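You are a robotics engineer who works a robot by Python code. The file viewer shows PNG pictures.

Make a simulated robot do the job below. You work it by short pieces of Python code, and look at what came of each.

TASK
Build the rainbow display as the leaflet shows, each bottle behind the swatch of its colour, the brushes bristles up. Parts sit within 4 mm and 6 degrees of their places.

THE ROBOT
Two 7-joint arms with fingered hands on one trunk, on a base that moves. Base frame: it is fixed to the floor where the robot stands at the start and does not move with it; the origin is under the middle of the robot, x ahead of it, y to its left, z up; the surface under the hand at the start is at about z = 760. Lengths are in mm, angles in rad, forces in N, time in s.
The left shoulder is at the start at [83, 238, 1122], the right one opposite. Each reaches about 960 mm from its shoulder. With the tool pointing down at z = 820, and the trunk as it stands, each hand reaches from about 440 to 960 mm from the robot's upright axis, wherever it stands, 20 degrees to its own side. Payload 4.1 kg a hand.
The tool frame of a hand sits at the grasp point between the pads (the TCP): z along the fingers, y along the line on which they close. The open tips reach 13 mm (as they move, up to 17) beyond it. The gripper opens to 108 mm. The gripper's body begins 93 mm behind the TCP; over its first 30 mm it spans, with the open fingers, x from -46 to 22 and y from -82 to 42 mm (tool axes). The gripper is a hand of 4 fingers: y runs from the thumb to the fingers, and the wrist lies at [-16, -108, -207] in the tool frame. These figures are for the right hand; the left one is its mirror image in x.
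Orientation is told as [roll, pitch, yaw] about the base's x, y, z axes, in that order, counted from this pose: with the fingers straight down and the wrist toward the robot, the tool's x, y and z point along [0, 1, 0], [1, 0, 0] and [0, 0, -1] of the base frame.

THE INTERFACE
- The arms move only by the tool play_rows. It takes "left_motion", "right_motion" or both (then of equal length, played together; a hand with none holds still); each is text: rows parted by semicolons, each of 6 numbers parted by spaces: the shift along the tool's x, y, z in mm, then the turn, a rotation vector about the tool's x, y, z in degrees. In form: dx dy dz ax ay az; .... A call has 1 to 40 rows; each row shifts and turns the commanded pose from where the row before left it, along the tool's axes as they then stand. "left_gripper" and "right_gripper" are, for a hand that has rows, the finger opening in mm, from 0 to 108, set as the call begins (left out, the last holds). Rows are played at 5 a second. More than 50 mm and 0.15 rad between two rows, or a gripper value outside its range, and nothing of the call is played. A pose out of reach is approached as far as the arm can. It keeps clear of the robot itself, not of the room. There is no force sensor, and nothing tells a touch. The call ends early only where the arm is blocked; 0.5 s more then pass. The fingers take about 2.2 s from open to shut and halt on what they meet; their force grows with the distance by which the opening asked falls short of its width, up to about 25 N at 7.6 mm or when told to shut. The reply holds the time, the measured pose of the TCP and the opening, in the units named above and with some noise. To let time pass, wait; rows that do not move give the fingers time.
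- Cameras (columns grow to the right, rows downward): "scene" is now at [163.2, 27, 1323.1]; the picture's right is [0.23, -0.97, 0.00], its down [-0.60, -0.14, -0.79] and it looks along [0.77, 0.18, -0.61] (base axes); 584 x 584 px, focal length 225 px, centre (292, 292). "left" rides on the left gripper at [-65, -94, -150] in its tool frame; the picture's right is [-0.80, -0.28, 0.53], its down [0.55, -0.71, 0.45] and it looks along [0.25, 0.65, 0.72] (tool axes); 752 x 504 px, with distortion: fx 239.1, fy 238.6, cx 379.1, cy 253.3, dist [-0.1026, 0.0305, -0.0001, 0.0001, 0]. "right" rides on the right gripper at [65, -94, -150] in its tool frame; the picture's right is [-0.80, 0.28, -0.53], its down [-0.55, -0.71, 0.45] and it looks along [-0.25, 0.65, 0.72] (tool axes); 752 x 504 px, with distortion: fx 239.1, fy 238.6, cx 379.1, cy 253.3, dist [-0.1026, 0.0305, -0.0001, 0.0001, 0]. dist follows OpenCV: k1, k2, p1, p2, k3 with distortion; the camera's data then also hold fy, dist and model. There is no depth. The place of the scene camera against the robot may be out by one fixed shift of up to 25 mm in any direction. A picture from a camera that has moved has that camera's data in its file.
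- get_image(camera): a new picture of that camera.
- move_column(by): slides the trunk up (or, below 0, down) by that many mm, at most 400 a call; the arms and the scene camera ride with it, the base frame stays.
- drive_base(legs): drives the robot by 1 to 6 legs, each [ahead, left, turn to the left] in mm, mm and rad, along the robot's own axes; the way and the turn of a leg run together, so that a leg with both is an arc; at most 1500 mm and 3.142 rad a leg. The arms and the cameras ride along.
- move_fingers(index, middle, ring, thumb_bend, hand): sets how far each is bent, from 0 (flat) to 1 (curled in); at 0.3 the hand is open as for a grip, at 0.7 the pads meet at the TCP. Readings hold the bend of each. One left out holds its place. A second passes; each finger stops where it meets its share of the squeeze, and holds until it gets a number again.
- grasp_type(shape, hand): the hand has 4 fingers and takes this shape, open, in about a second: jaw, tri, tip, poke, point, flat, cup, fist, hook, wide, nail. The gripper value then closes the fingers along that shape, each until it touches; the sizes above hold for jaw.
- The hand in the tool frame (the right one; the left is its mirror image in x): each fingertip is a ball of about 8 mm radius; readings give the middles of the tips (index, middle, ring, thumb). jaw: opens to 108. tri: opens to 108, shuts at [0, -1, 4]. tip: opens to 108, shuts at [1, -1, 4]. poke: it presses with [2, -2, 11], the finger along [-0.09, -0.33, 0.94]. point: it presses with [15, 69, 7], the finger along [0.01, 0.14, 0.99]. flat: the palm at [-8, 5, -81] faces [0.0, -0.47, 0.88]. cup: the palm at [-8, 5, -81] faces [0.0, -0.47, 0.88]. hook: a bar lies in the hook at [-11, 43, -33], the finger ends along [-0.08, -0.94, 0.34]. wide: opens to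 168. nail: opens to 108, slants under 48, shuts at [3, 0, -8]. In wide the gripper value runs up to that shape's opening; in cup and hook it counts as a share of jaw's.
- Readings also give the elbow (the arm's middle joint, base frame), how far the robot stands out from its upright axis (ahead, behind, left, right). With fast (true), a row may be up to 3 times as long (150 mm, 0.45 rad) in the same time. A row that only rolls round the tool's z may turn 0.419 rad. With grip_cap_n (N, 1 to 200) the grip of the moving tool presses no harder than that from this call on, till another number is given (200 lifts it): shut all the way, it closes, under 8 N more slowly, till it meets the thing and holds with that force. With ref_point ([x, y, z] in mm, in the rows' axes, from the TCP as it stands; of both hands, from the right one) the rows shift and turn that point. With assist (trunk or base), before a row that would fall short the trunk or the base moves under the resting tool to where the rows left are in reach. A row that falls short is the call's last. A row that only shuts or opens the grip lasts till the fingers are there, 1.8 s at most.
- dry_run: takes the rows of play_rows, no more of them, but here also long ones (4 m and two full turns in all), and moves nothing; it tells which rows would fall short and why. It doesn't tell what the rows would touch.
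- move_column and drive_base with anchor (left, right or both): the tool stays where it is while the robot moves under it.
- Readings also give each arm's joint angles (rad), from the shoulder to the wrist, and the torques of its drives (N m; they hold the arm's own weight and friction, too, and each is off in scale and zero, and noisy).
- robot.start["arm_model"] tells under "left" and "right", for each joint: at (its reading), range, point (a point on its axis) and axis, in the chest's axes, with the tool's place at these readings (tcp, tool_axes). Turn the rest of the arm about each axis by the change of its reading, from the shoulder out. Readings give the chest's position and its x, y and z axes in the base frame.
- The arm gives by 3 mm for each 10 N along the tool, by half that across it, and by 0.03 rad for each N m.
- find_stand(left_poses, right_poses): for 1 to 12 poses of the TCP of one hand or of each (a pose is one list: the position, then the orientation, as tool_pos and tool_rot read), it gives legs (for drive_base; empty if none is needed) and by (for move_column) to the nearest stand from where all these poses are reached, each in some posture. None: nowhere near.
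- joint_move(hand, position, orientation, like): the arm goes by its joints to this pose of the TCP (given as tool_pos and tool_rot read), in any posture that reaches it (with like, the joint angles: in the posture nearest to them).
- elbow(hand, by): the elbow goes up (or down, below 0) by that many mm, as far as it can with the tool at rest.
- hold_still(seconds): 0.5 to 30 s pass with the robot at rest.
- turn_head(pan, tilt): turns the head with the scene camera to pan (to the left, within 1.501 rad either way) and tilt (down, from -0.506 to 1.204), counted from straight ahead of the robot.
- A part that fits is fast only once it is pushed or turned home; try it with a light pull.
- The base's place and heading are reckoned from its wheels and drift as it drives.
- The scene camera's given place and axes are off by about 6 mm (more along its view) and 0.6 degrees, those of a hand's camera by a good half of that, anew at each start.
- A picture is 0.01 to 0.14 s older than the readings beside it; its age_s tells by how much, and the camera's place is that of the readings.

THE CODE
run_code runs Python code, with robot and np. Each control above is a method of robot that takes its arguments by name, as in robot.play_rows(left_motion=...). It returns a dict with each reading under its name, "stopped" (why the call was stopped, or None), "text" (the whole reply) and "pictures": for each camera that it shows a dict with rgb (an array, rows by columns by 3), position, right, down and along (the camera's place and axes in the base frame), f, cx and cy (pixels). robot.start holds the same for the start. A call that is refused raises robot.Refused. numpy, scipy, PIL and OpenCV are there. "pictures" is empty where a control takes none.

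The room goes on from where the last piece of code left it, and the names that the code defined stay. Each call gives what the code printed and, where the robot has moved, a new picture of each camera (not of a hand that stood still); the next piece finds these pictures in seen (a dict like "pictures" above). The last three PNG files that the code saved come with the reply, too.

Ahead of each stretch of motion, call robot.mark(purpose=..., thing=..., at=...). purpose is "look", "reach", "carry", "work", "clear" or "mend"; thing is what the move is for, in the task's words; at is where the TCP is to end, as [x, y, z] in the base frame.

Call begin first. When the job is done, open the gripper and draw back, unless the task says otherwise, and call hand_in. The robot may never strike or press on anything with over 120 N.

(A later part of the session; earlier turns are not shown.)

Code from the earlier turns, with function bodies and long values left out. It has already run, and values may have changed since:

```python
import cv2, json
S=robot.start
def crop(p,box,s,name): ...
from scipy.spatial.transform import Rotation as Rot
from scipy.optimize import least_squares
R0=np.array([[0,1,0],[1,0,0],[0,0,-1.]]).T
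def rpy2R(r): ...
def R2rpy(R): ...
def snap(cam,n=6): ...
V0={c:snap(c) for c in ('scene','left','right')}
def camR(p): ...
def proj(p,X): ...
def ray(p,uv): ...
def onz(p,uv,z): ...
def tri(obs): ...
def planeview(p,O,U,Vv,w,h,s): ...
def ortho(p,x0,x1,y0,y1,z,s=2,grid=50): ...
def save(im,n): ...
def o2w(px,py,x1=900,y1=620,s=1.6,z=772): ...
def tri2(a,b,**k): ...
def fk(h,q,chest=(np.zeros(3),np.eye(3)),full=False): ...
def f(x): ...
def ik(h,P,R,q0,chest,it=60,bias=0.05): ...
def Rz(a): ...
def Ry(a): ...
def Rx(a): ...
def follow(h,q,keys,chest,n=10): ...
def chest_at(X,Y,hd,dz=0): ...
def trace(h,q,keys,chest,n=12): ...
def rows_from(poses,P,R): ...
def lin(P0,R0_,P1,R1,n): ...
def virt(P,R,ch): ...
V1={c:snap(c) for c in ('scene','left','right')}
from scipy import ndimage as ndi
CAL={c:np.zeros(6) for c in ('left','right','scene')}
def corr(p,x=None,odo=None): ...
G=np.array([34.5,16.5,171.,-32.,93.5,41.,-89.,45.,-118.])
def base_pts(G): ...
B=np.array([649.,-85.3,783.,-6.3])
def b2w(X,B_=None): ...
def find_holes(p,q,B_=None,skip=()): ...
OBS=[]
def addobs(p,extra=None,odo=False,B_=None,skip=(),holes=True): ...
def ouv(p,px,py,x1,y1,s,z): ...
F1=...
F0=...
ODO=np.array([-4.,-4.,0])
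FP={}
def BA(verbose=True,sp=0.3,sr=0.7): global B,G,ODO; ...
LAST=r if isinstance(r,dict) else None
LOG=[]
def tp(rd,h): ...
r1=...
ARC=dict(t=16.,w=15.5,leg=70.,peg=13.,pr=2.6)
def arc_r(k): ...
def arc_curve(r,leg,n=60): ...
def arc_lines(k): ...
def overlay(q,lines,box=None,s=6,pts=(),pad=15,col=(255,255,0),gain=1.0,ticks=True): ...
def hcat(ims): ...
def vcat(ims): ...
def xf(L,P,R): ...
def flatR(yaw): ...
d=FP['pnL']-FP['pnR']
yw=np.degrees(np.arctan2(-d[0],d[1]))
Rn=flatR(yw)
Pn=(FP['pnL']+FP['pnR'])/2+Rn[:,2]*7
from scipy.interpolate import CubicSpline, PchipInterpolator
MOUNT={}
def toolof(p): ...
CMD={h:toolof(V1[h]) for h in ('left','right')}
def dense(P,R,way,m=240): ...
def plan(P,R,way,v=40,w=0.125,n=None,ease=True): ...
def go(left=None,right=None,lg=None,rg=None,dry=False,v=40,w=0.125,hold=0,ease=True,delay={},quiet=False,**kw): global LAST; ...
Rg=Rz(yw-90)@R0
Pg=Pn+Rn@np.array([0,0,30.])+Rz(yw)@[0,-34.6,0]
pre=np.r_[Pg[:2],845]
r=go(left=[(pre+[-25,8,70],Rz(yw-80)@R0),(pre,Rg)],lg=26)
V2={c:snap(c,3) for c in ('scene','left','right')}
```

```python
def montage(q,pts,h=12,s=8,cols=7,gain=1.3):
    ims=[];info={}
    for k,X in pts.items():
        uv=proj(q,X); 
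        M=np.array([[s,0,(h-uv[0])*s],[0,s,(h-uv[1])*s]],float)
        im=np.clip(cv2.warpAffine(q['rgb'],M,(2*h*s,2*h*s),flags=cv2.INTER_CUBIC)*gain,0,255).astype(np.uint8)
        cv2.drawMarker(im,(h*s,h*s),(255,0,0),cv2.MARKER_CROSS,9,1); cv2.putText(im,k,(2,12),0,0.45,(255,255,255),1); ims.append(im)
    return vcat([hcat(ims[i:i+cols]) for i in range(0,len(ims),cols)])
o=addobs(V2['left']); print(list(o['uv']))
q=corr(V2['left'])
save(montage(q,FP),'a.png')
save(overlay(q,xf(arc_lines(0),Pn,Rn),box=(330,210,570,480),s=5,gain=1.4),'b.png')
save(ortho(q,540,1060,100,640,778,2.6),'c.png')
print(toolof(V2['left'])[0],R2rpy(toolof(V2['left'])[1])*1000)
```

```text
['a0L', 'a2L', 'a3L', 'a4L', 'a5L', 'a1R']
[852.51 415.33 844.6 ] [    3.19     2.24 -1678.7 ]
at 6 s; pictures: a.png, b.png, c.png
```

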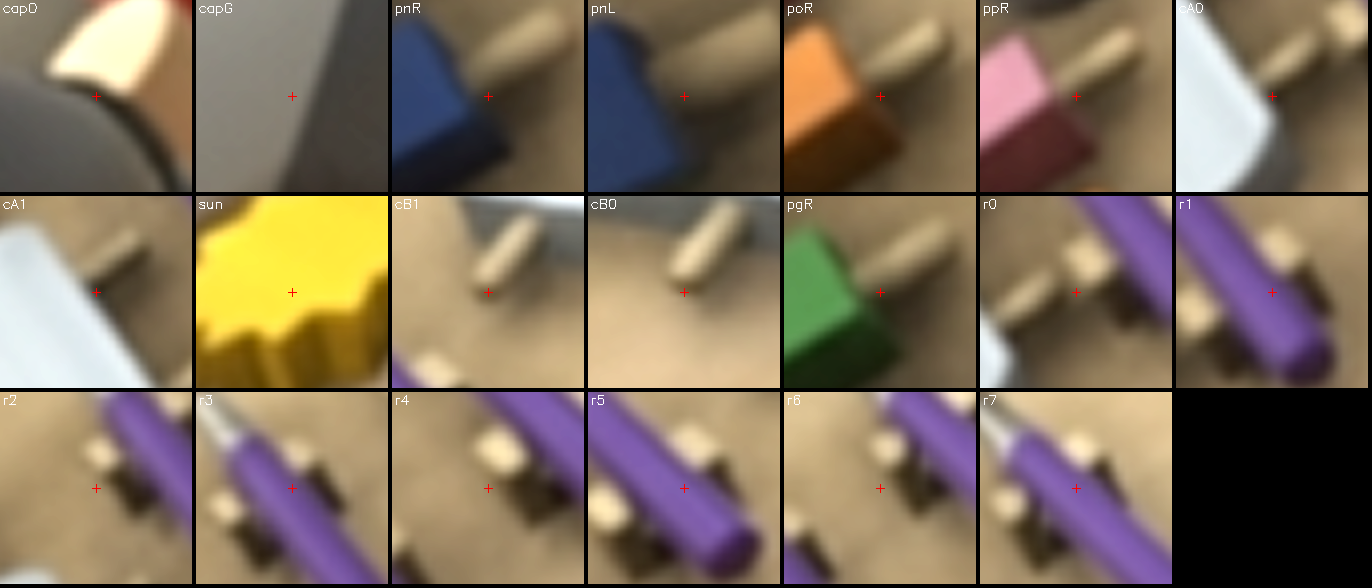

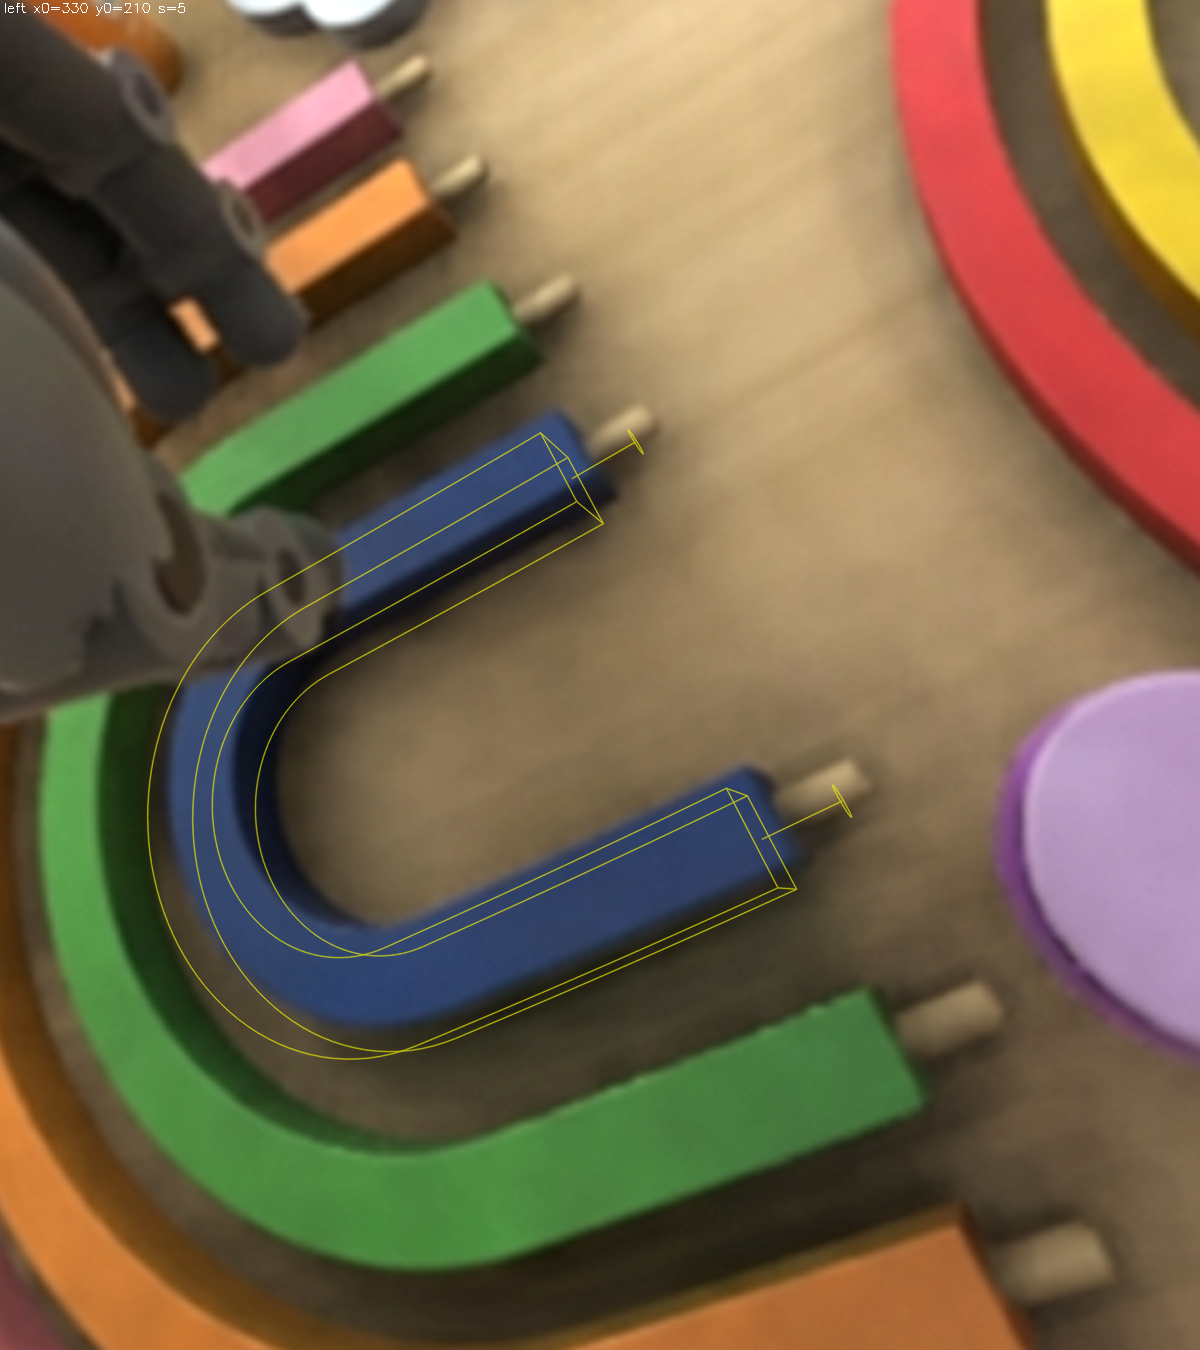

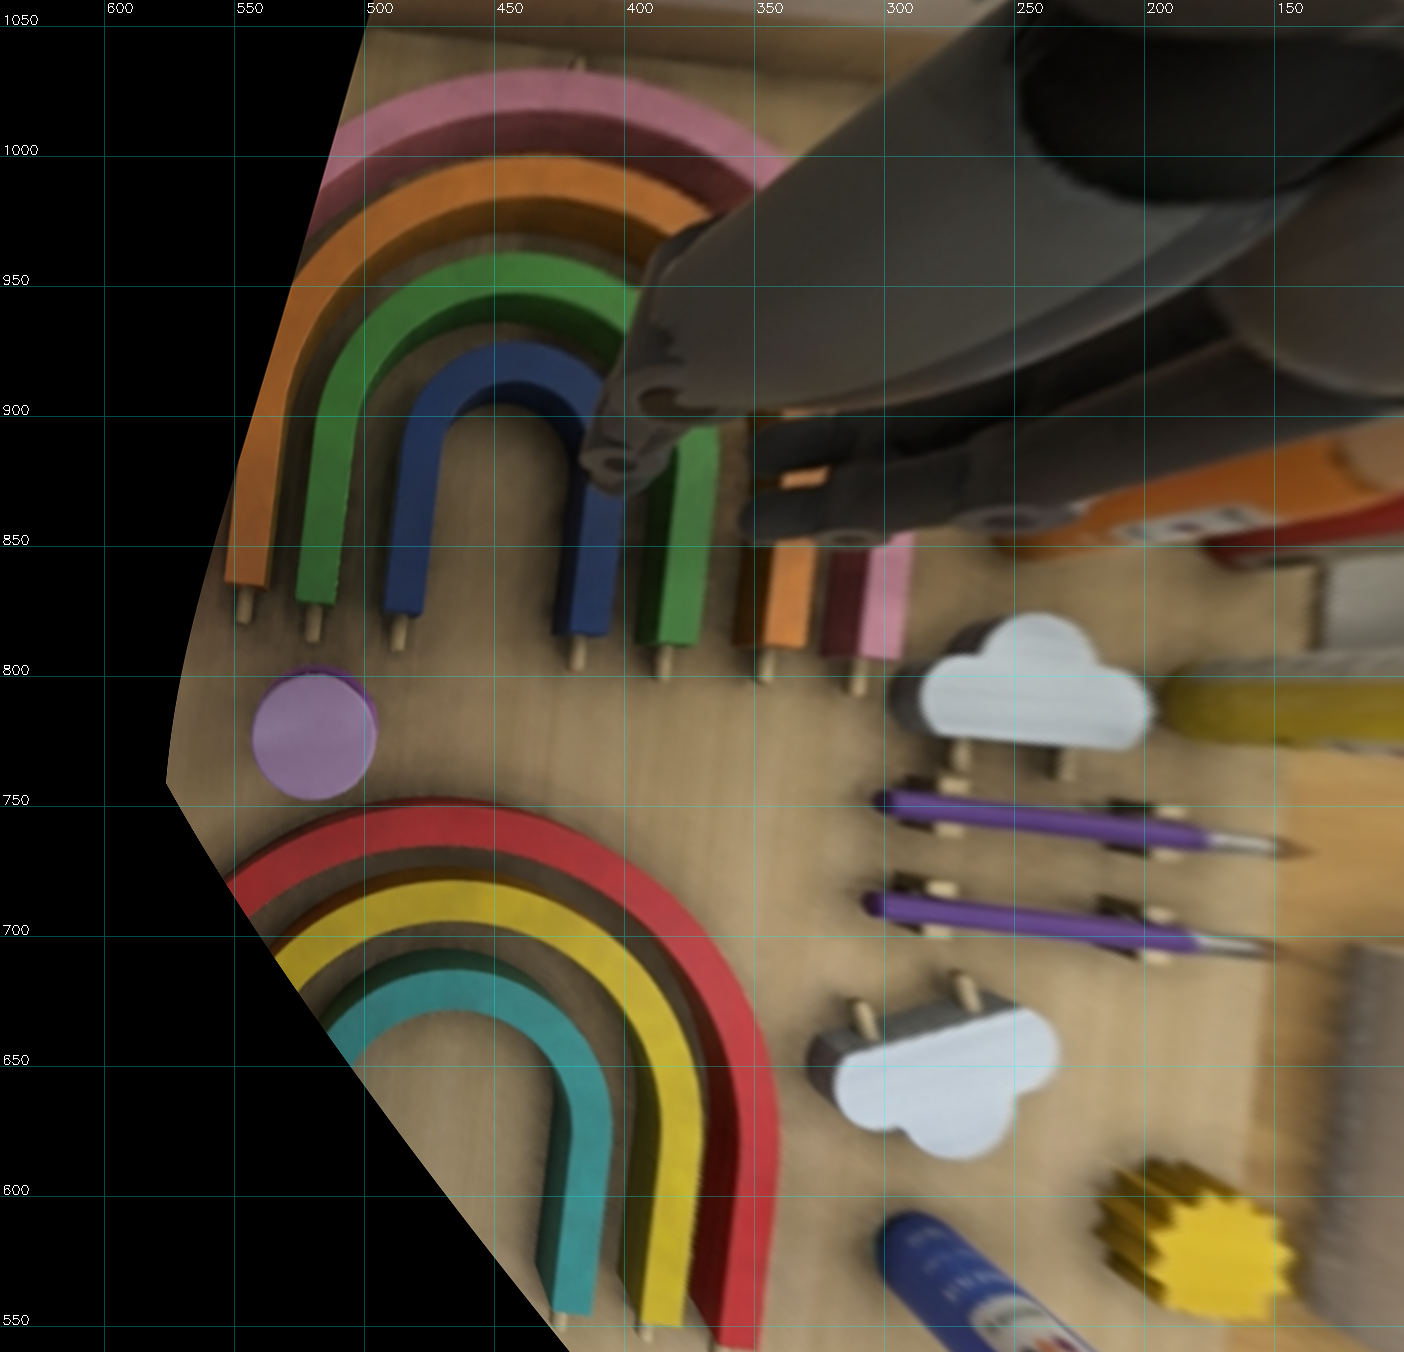

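```python
D={'pnR':(3.9,-6.0),'pnL':(4.1,-4.9),'poR':(2.75,-5.4),'ppR':(2.6,-4.4),'cA0':(2,-4.5),'cA1':(1.5,-4),'cB1':(2.5,-5),'cB0':(2.75,-6.5),'pgR':(3.1,-5),'r0':(1.75,-4.25),'r1':(1.4,-5.75),'r2':(.75,-4.25),'r3':(1,-4.1),'r4':(1.75,-4.4),'r5':(1.25,-5.4),'r6':(1,-5),'r7':(.5,-5.1)}
OBS[-1]['uv']={k:proj(q,FP[k])+d for k,d in D.items()}
x=BA()
OBS[-1]['uv'].update(find_holes(V2['left'],corr(V2['left']))); print(list(OBS[-1]['uv']))
x=BA(); print({k:v.round(1) for k,v in FP.items()})
q=corr(V2['left'])
save(overlay(q,[],pts=[b2w(v) for v in base_pts(G).values()],box=(340,20,500,130),s=8),'a.png')
```

```text
left [-0.32  1.31  0.07 -1.99  2.01 -6.17] +- [1.2  1.2  1.54 2.29 2.05 2.68]
right [-3.09 -1.59 -2.02  1.75  0.76  3.8 ] +- [1.45 1.44 1.57 2.3  1.91 2.59]
scene [-1.12 12.09  5.04 -7.34 -6.98 -0.63] +- [2.3  2.47 2.16 2.77 3.2  2.7 ]
odo [-1.29 -2.58  0.18] B [648.11 -76.64 791.61  -6.52] +- [1.64 1.61 2.28 0.19] G [  34.01   16.19  168.01  -32.01   92.04   39.94  -85.99   43.97 -115.04]
0 left 29 rms 0.21 [-0.11 -0.06 -0.11  0.26 -0.14 -0.27]
1 right 40 rms 0.16 [-0.11  0.13  0.18 -0.45  0.21 -0.32]
2 left 22 rms 0.14 [ 0.12  0.05  0.05 -0.27  0.09 -0.24]
3 right 53 rms 0.15 [ 0.07 -0.15 -0.21  0.49 -0.2   0.39]
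4 scene 32 rms 0.06 [-0.    0.    0.   -0.03 -0.03 -0.  ]
5 left 17 rms 0.22 [-0.02  0.03  0.06 -0.03  0.09  0.42]
['pnR', 'pnL', 'poR', 'ppR', 'cA0', 'cA1', 'cB1', 'cB0', 'pgR', 'r0', 'r1', 'r2', 'r3', 'r4', 'r5', 'r6', 'r7', 'a0L', 'a1L', 'a3L', 'a4L', 'a5L', 'a6L', 'brL', 'c0L', 'c1L', 'a0R', 'b0', 'b1', 'b2', 'b3', 'b4']
left [-0.37  0.95  0.13 -3.2   3.82 -5.51] +- [1.17 1.06 1.47 1.98 1.78 2.58]
right [-2.43 -0.79 -1.95  1.37  0.45  3.29] +- [1.38 1.33 1.56 2.27 1.89 2.54]
scene [ 0.16 12.6   4.26 -7.71 -7.08 -0.97] +- [2.22 2.4  2.07 2.76 3.19 2.68]
odo [-1.57 -2.99  0.58] B [647.61 -78.07 790.65  -6.5 ] +- [1.6  1.43 2.14 0.19] G [  34.1    16.22  168.36  -32.05   92.24   40.02  -86.13   44.07 -115.25]
0 left 29 rms 0.22 [-0.13 -0.08 -0.13  0.31 -0.38 -0.46]
1 right 40 rms 0.17 [-0.08  0.11  0.14 -0.56  0.28 -0.15]
2 left 22 rms 0.15 [ 0.15  0.07  0.1  -0.6  -0.09 -0.58]
3 right 53 rms 0.15 [ 0.05 -0.13 -0.17  0.6  -0.27  0.21]
4 scene 32 rms 0.06 [ 0.    0.    0.   -0.04 -0.03 -0.  ]
5 left 32 rms 0.19 [-0.02  0.02  0.03  0.19  0.58  1.13]
{'capO': array([861.4, 242. , 872.9]), 'capG': array([922.5, 235.1, 873.7]), 'pnR': array([809. , 420.8, 781.1]), 'pnL': array([817.1, 488.2, 781.9]), 'poR': array([804.8, 350. , 781.9]), 'ppR': array([800.2, 315.8, 782.2]), 'cA0': array([770.8, 275.5, 780.1]), 'cA1': array([767.7, 235.6, 779.7]), 'sun': array([587.2, 189. , 786.6]), 'cB1': array([681.2, 273.2, 780.6]), 'cB0': array([670.8, 311.3, 780.5]), 'pgR': array([804.9, 388.3, 782.1]), 'r0': array([759.5, 283.9, 785.4]), 'r1': array([743. , 285.6, 785. ]), 'r2': array([750.3, 204.3, 785. ]), 'r3': array([734.2, 206.3, 784.7]), 'r4': array([721.7, 288.1, 784.6]), 'r5': array([705.5, 290.1, 784.8]), 'r6': array([712.5, 208.5, 784.8]), 'r7': array([696.4, 210.4, 785.1])}
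at 6 s; pictures: a.png
```

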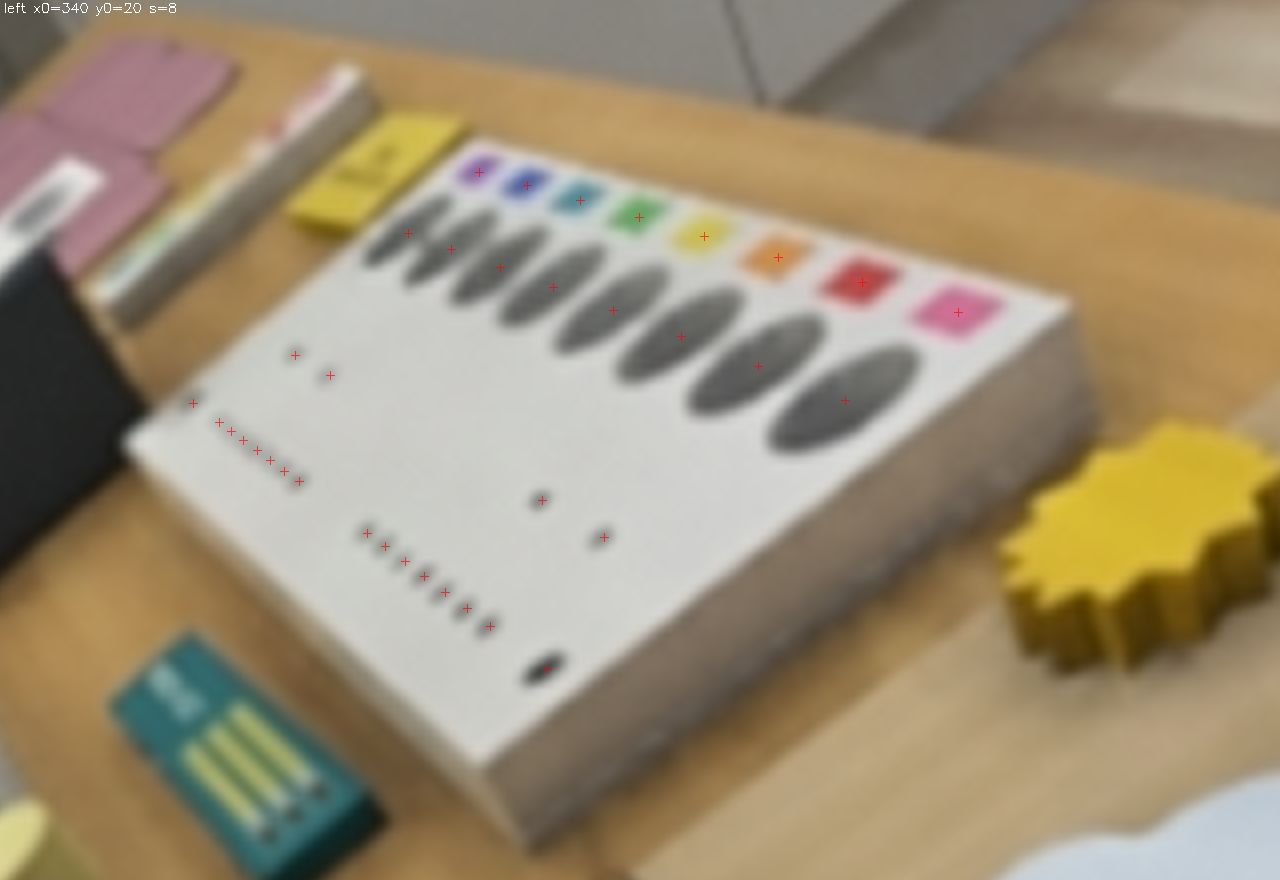

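```python
import inspect
GT=np.array([34,16.2,168,-32,92,40,-86,44,-115.]); G=GT.copy()
def BA(verbose=True,sp=0.3,sr=0.7,sg=0.05):
    global ODO,B,G,PCOR
    bp=base_pts(G); cnt={}
    for o in OBS:
        for k in o['uv']:
            if k not in bp: cnt.setdefault(k,[]).append(o)
    names=[k for k in cnt if len(cnt[k])>1]
    for k in names:
        if k not in FP: FP[k]=tri([(corr(o['p'],odo=ODO if o['odo'] else None),o['uv'][k]) for o in cnt[k]])[0]
    n=len(OBS); x0=np.r_[CAL['left'],CAL['right'],CAL['scene'],ODO,B,G,np.array([FP[k] for k in names]).ravel(),np.zeros(6*n)]
    m=34+3*len(names); bk=list(bp)
    KS=[[k for k in o['uv'] if k in bp or k in names] for o in OBS]; idx={k:i for i,k in enumerate(bk+names)}
    I=[np.array([idx[k] for k in ks],int) for ks in KS]; UV=[np.array([o['uv'][k] for k in ks]).reshape(-1,2) for o,ks in zip(OBS,KS)]
    Wt=[np.array([1/0.15 if k in bp else 1/0.35 for k in ks]).reshape(-1,1) for ks in KS]
    RC=[camR(o['p']) for o in OBS]
    def res(x,split=False):
        cal=dict(left=x[:6],right=x[6:12],scene=x[12:18]); P=np.vstack([b2w(np.array(list(base_pts(x[25:34]).values())),x[21:25]),x[34:m].reshape(-1,3)]); out=[]
        for i,o in enumerate(OBS):
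            q=corr(o['p'],cal[o['p']['cam']]+x[m+6*i:m+6*i+6],x[18:21] if o['odo'] else None)
            d=proj(q,P[I[i]])-UV[i]; out.append(d if split else (d*Wt[i]).ravel())
        if split: return out
        pr=np.r_[x[:3]/2.5,x[3:6]/5,x[6:9]/2.5,x[9:12]/5,x[12:15]/20,x[15:18]/10,x[18:21]/20,(x[25:34]-GT)/sg,(x[m:].reshape(-1,6)/np.array([sp]*3+[sr]*3)).ravel()]
        return np.concatenate(out+[pr])
    r=least_squares(res,x0,loss='soft_l1',f_scale=2,max_nfev=12); x=r.x
    CAL['left'],CAL['right'],CAL['scene'],ODO,B,G=x[:6].copy(),x[6:12].copy(),x[12:18].copy(),x[18:21].copy(),x[21:25].copy(),x[25:34].copy()
    for i,k in enumerate(names): FP[k]=x[34+3*i:37+3*i].copy()
    sd=np.sqrt(np.diag(np.linalg.pinv(r.jac.T@r.jac)))
    if verbose:
        for c,i in (('left',0),('right',6),('scene',12)): print(c,CAL[c],'+-',sd[i:i+6])
        print('odo',ODO,'B',B,'+-',sd[21:25],'G',G)
        for i,(o,d) in enumerate(zip(OBS,res(x,True))): print(i,o['p']['cam'],len(d),'rms %.2f'%np.sqrt(np.mean(d**2)) if len(d) else '',x[m+6*i:m+6*i+6])
    return x
x=BA(); print({k:v.round(1) for k,v in FP.items()})
def arc_r(k): return 34+16.2*k
def ball(q,X,r=8):
    d=X-q['position']; d/=np.linalg.norm(d); a=np.cross(d,[0.1,0.2,1]); a/=np.linalg.norm(a); b=np.cross(d,a); t=np.linspace(0,2*np.pi,33)
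    return X+r*(np.outer(np.cos(t),a)+np.outer(np.sin(t),b))
def tips(rd,h,p=None):
    P,R=toolof(p) if p is not None else tp(rd,h); return np.array(rd[h+'_fingertips'])@R.T+P
d=FP['pnL']-FP['pnR']; yw=np.degrees(np.arctan2(-d[0],d[1])); Rn=flatR(yw); Pn=(FP['pnL']+FP['pnR'])/2+Rn[:,2]*7
print(Pn,yw)
q=corr(V2['left'])
save(overlay(q,xf(arc_lines(0),Pn,Rn)+[ball(q,X) for X in tips(LAST,'left',V2['left'])],box=(330,230,530,430),s=6,gain=1.6),'b.png')
q=corr(V1['right'])
save(hcat([overlay(corr(V1[c]),[ball(corr(V1[c]),X) for X in tips(S,c,V1[c])],s=5,gain=1.6) for c in ('left','right')]),'a.png')
```

```text
left [-0.39  0.72  0.22 -3.07  3.48 -5.34] +- [1.17 1.01 1.46 1.98 1.72 2.57]
right [-2.83 -1.13 -1.89  1.58  0.41  3.49] +- [1.29 1.22 1.55 2.24 1.89 2.51]
scene [-0.55 12.25  5.06 -7.61 -7.11 -0.97] +- [2.   2.31 1.75 2.68 3.18 2.68]
odo [-1.25 -2.9   0.67] B [647.83 -77.12 791.38  -6.5 ] +- [1.56 0.59 1.9  0.19] G [  34.01   16.19  168.    -32.     92.01   40.    -85.98   43.98 -115.02]
0 left 29 rms 0.22 [-0.1  -0.06 -0.09  0.23 -0.39 -0.42]
1 right 40 rms 0.17 [-0.1   0.12  0.16 -0.58  0.27 -0.13]
2 left 22 rms 0.15 [ 0.17  0.09  0.12 -0.67 -0.11 -0.58]
3 right 53 rms 0.15 [ 0.07 -0.14 -0.19  0.62 -0.26  0.2 ]
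4 scene 32 rms 0.06 [-0.    0.    0.   -0.03 -0.03 -0.  ]
5 left 32 rms 0.19 [-0.07 -0.02 -0.03  0.34  0.59  1.06]
{'capO': array([861.2, 242.3, 873.5]), 'capG': array([922.2, 235.4, 874.4]), 'pnR': array([808.9, 420.8, 782. ]), 'pnL': array([817. , 488. , 782.8]), 'poR': array([804.7, 350.2, 782.7]), 'ppR': array([800.1, 316. , 783. ]), 'cA0': array([770.8, 275.8, 780.9]), 'cA1': array([767.7, 235.9, 780.4]), 'sun': array([587.5, 189.5, 787.4]), 'cB1': array([681.4, 273.5, 781.3]), 'cB0': array([671. , 311.6, 781.2]), 'pgR': array([804.8, 388.4, 782.9]), 'r0': array([759.5, 284.2, 786.2]), 'r1': array([743.1, 285.9, 785.7]), 'r2': array([750.4, 204.7, 785.7]), 'r3': array([734.3, 206.7, 785.4]), 'r4': array([721.8, 288.3, 785.4]), 'r5': array([705.6, 290.3, 785.5]), 'r6': array([712.6, 208.9, 785.5]), 'r7': array([696.5, 210.8, 785.8])}
[819.89 453.55 782.41] -6.847375760128475
at 6 s; pictures: b.png, a.png
```

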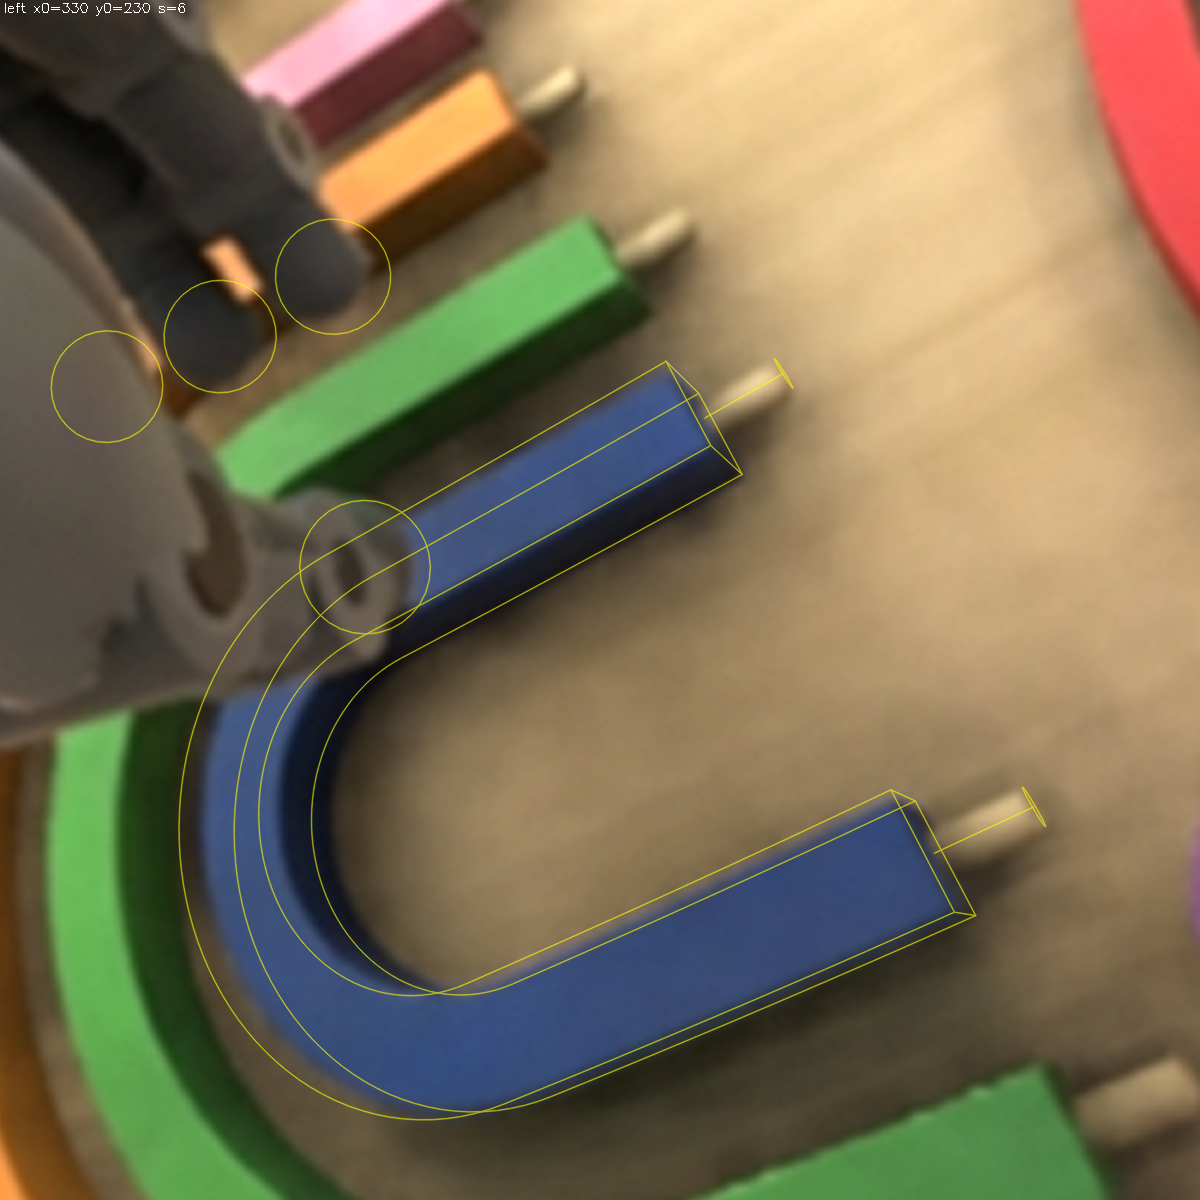

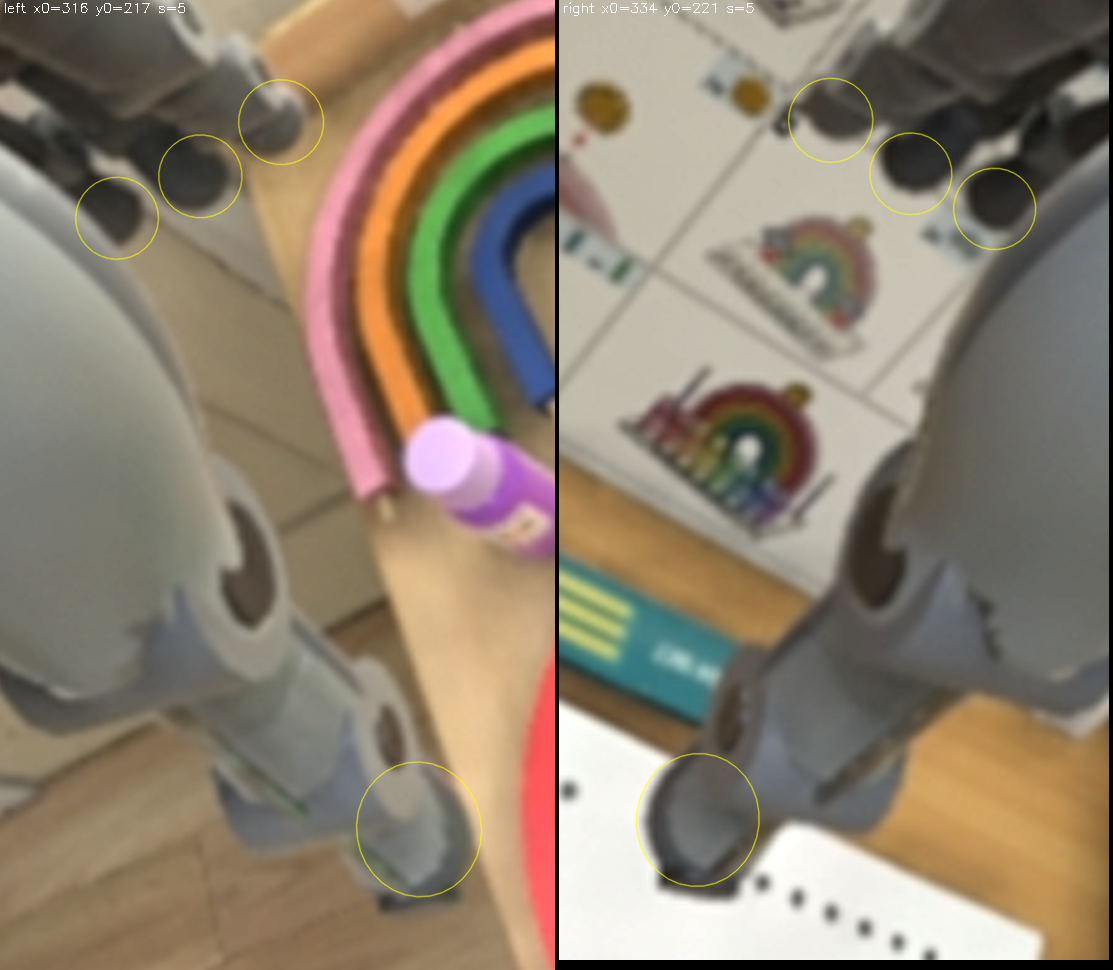

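```python
from matplotlib.path import Path as MPath
```

```text
Traceback (most recent call last):
  File "code18", line 2, in <module>
    from matplotlib.path import Path as MPath
ModuleNotFoundError: No module named 'matplotlib'
at 6 s; pictures: none, as the robot has not moved
```

```python
def arc_poly(k,A=None):
    A=A or ARC; r=arc_r(k); w=A['w']/2; leg=A['leg']; n=int(20+6*k)
    def side(rr):
        a=np.linspace(0,np.pi,n); l=np.linspace(0,leg,14)[:-1]
        return np.r_[np.c_[np.full(13,rr),l],np.c_[rr*np.cos(a),leg+rr*np.sin(a)],np.c_[np.full(13,-rr),l[::-1]]]
    f=np.linspace(0,1,6)[1:-1,None]
    o=side(r+w); i=side(r-w)[::-1]
    return np.r_[o,o[-1]+(i[0]-o[-1])*f,i,i[-1]+(o[0]-i[-1])*f]   # counter-clockwise in (u,w)
def edges_of(poly,t):
    a=poly; b=np.roll(poly,-1,0); m=(a+b)/2; d=b-a; d/=np.linalg.norm(d,axis=1)[:,None]; nr=np.c_[d[:,1],-d[:,0]]
    X=[];Tn=[];N1=[];N2=[];W=[]
    z=np.zeros(len(m)); e3=lambda v,n: np.c_[v[:,0],z+n,v[:,1]]
    for s in (-1,1):
        X.append(e3(m,s*t/2)); Tn.append(e3(d,0)); N1.append(e3(nr,0)); N2.append(np.c_[z,z+s,z])
    dp=np.roll(d,1,0); nrp=np.roll(nr,1,0)
    for i in np.where((d*dp).sum(1)<0.5)[0]:
        if dp[i,0]*d[i,1]-dp[i,1]*d[i,0]<0: continue
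        for f in (-.3,-.1,.1,.3):
            X.append([[a[i,0],f*t,a[i,1]]]); Tn.append([[0,1,0]]); N1.append([[nr[i,0],0,nr[i,1]]]); N2.append([[nrp[i,0],0,nrp[i,1]]])
    return [np.vstack(v).astype(float) for v in (X,Tn,N1,N2)]
def polymask(poly):
    lo=poly.min(0)-3; sz=((poly.max(0)+3-lo)*4).astype(int); m=np.zeros(sz[::-1],np.uint8)
    cv2.fillPoly(m,[np.round((poly-lo)*4).astype(np.int32)],1); m=cv2.erode(m,np.ones((3,3),np.uint8))
    def ins(u,w):
        i=np.round((u-lo[0])*4).astype(int); j=np.round((w-lo[1])*4).astype(int); ok=(i>=0)&(j>=0)&(i<sz[0])&(j<sz[1])
        return ok&(m[np.clip(j,0,sz[1]-1),np.clip(i,0,sz[0]-1)]>0)
    return ins
HUE={'navy':(222,16,.3),'teal':(178,22,.25),'green':(115,25,.3),'yellow':(47,11,.6),'orange':(26,9,.6),'red':(356,12,.5),'pink':(343,16,.18),'cloud':(212,40,.04),'sun':(46,9,.65)}
NAMES=['navy','teal','green','yellow','orange','red','pink']
def is_col(c,name):
    hsv=cv2.cvtColor((np.clip(c,0,255)/255).astype(np.float32).reshape(-1,1,3),cv2.COLOR_RGB2HSV)[:,0]; h,dh,s=HUE[name]
    return ((np.abs((hsv[:,0]-h+180)%360-180)<dh)&(hsv[:,1]>s)).reshape(c.shape[:-1])
def match(q,poly,t,P,R,name,rng,minw=3.0):
    X,Tn,N1,N2=edges_of(poly,t); c=R.T@(q['position']-P); v=c-X; dist=np.linalg.norm(v,axis=1); v/=dist[:,None]
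    f1=(N1*v).sum(1); f2=(N2*v).sum(1); vis=(f1>0)|(f2>0); ins=polymask(poly)
    Y=X[:,None]+v[:,None]*np.r_[np.arange(1,30,1.),np.arange(30,300,3.)][None,:,None]
    vis&=~((np.abs(Y[...,1])<t/2-.2)&ins(Y[...,0],Y[...,2])).any(1)
    Xw=X@R.T+P; vis&=((Xw-q['position'])@q['along'])/dist>0.35
    uv=proj(q,Xw); tg=proj(q,Xw+Tn@R.T*.5)-uv; tg/=np.linalg.norm(tg,axis=1)[:,None]+1e-9; nn=np.c_[tg[:,1],-tg[:,0]]
    # inward direction of each adjoining face in the picture and its apparent width
    w1=((proj(q,Xw-N2@R.T*14)-uv)*nn).sum(1); w2=((proj(q,Xw-N1@R.T*14)-uv)*nn).sum(1)
    vis&=~((f1>0)&(np.abs(w1)<minw)&(np.abs(w1)>0.5))&~((f2>0)&(np.abs(w2)<minw)&(np.abs(w2)>0.5))
    wi=np.where((f1>0)&((f2<=0)|(np.abs(w1)>np.abs(w2))),w1,w2); nn*=np.sign(wi)[:,None]
    crease=(f1>0)&(f2>0)&(np.minimum(np.abs(w1),np.abs(w2))>0.5); vis&=np.abs(wi)>minw
    H,W=q['rgb'].shape[:2]; vis&=(uv.min(1)>6)&(uv[:,0]<W-6)&(uv[:,1]<H-6)
    ts=np.arange(-rng-3,rng+3.01,.25); S_=(uv[:,None]+nn[:,None]*ts[None,:,None]).astype(np.float32); im=q['rgb'].astype(np.float32)
    pr=sum(cv2.remap(im,S_[...,0]+(tg[:,0]*o)[:,None].astype(np.float32),S_[...,1]+(tg[:,1]*o)[:,None].astype(np.float32),cv2.INTER_CUBIC) for o in (-1,0,1))/3
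    g=np.linalg.norm(ndi.gaussian_filter1d(pr,2,axis=1,order=1),axis=2)*4; col=is_col(pr,name)
    cin=np.roll(col,-9,1); cout=np.roll(col,9,1)
    ok=cin&np.where(crease[:,None],cout,True)&(np.abs(ts)<=rng)&(g>np.roll(g,1,1))&(g>=np.roll(g,-1,1))&(g>np.where(crease,3,5)[:,None])
    sc=g*ok*np.exp(-(ts/rng)**2*.7)*np.where(~crease[:,None]&cout,.4,1); j=sc.argmax(1); vis&=sc.max(1)>0; ii=np.arange(len(j)); j=np.clip(j,1,len(ts)-2)
    a,b,c_=g[ii,j-1],g[ii,j],g[ii,j+1]; off=ts[j]+.25*np.clip(.5*(a-c_)/(a-2*b+c_-1e-9),-1,1)
    I=np.where(vis)[0]; return I,(uv+nn*off[:,None])[I],nn[I],crease[I]
def fit(qs,polyf,P,R,name,shape=None,free=(),prior=None,rngs=(5,3,2,1.5),verbose=True):
    A=dict(shape or ARC); P=np.array(P,float); P0,R0_=P.copy(),R.copy()
    for rng in rngs:
        M=[match(q,polyf(A),A['t'],P,R,name,rng) for q in qs]
        def un(x):
            a=dict(A); 
            for i,k in enumerate(free): a[k]=A[k]+x[6+i]
            return P+x[:3],Rot.from_rotvec(x[3:6]/100).as_matrix()@R,a
        def res(x,split=False):
            p,r,a=un(x); X=edges_of(polyf(a),a['t'])[0]@r.T+p
            o=[((proj(q,X[I])-m)*n).sum(1)+np.where(cr,0,x[6+len(free)+i]) for i,(q,(I,m,n,cr)) in enumerate(zip(qs,M))]
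            if split: return o
            sg=np.array(prior if prior is not None else [30,30,30,20,20,20],float)
            return np.concatenate(o+[0.3*np.r_[p-P0,np.degrees(Rot.from_matrix(r@R0_.T).as_rotvec())]/sg,x[6:6+len(free)]*.02,x[6+len(free):]*2])
        r=least_squares(res,np.zeros(6+len(free)+len(qs)),loss='cauchy',f_scale=max(.3,rng/6)); o=res(r.x,True); P,R,A=un(r.x)
    sd=np.sqrt(np.diag(np.linalg.pinv(r.jac.T@r.jac)))*.4
    if verbose: print(name,'P',P,'n',[len(v) for v in o],'med',[round(float(np.median(np.abs(v))),2) if len(v) else None for v in o],'sd',sd[:6],{k:round(A[k],2) for k in free},'bias',r.x[6+len(free):])
    return P,R,A
def arcf(k): return lambda A: arc_poly(k,A)
def yawof(R): return np.degrees(np.arctan2(R[1,2],R[0,2]))
ARC.update(leg=62.,w=15.2,t=15.5)
FL={}
qs=[corr(V1['left']),corr(V1['right']),corr(V2['left'])]
init={0:(Pn,yw),2:((820.5,454,782.4),-8),4:((824,449,782.4),-6.5),6:((823,447,782.4),-6.5),1:((578,480,782),-7),3:((577,480,782),-7),5:((575,484,782),-7)}
for k,(P,y) in init.items():
    P,R,A=fit(qs,arcf(k),P,flatR(y),NAMES[k],free=('leg','w','t'),prior=[10,10,2,1,1,5],rngs=(6,4,3,2,1.5)); FL[k]=(P,R); print('   yaw',yawof(R),R[:,1])
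save(overlay(qs[0],sum([xf(arc_lines(k),*FL[k]) for k in FL],[]),s=5),'a.png')
save(overlay(qs[2],sum([xf(arc_lines(k),*FL[k]) for k in FL],[]),s=3,box=(280,70,752,504)),'b.png')
```

```text
navy P [820.47 453.98 780.94] n [73, 136, 78] med [0.09, 0.19, 0.17] sd [0.34 0.14 0.25 0.39 0.48 0.26] {'leg': 60.9, 'w': 14.03, 't': 15.03} bias [-0.28 -0.56 -0.63]
   yaw -6.623627497733197 [ 0.01 -0.   -1.  ]
green P [821.74 453.66 780.88] n [106, 157, 131] med [0.17, 0.21, 0.11] sd [0.24 0.07 0.19 0.16 0.33 0.16] {'leg': 59.35, 'w': 14.71, 't': 16.82} bias [-0.13 -0.16 -0.01]
   yaw -6.523490949746136 [ 0. -0. -1.]
orange P [822.86 447.74 780.82] n [111, 181, 118] med [0.18, 0.15, 0.1] sd [0.22 0.09 0.19 0.13 0.22 0.15] {'leg': 61.14, 'w': 14.59, 't': 16.69} bias [-0.28 -0.2  -0.15]
   yaw -6.590189867996133 [ 0. -0. -1.]
pink P [825.2  445.28 789.26] n [135, 173, 64] med [0.18, 0.09, 0.06] sd [0.48 0.11 0.14 0.08 0.2  0.26] {'leg': 57.87, 'w': 14.98, 't': -0.1} bias [ 0.   -0.08  0.03]
   yaw -6.563562812828658 [ 0. -0. -1.]
teal P [575.08 476.56 786.22] n [83, 0, 60] med [0.11, None, 0.1] sd [0.25 0.11 0.69 0.64 0.46 0.23] {'leg': 61.92, 'w': 14.02, 't': 7.08} bias [-0.17  0.   -0.54]
   yaw -6.574830925709814 [ 0.  0. -1.]
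yellow P [575.07 476.48 781.63] n [93, 19, 97] med [0.09, 0.98, 0.09] sd [0.24 0.09 0.34 0.32 0.25 0.18] {'leg': 61.77, 'w': 14.62, 't': 16.79} bias [-0.08  0.04 -0.18]
   yaw -6.461773650058534 [-0. -0. -1.]
red P [569.54 480.39 784.71] n [92, 61, 87] med [0.09, 0.43, 0.09] sd [0.21 0.08 0.41 0.23 0.22 0.14] {'leg': 62.12, 'w': 14.33, 't': 11.33} bias [ 0.14 -0.37 -0.07]
   yaw -6.508197012441465 [-0.    0.01 -1.  ]
at 6 s; pictures: a.png, b.png
```

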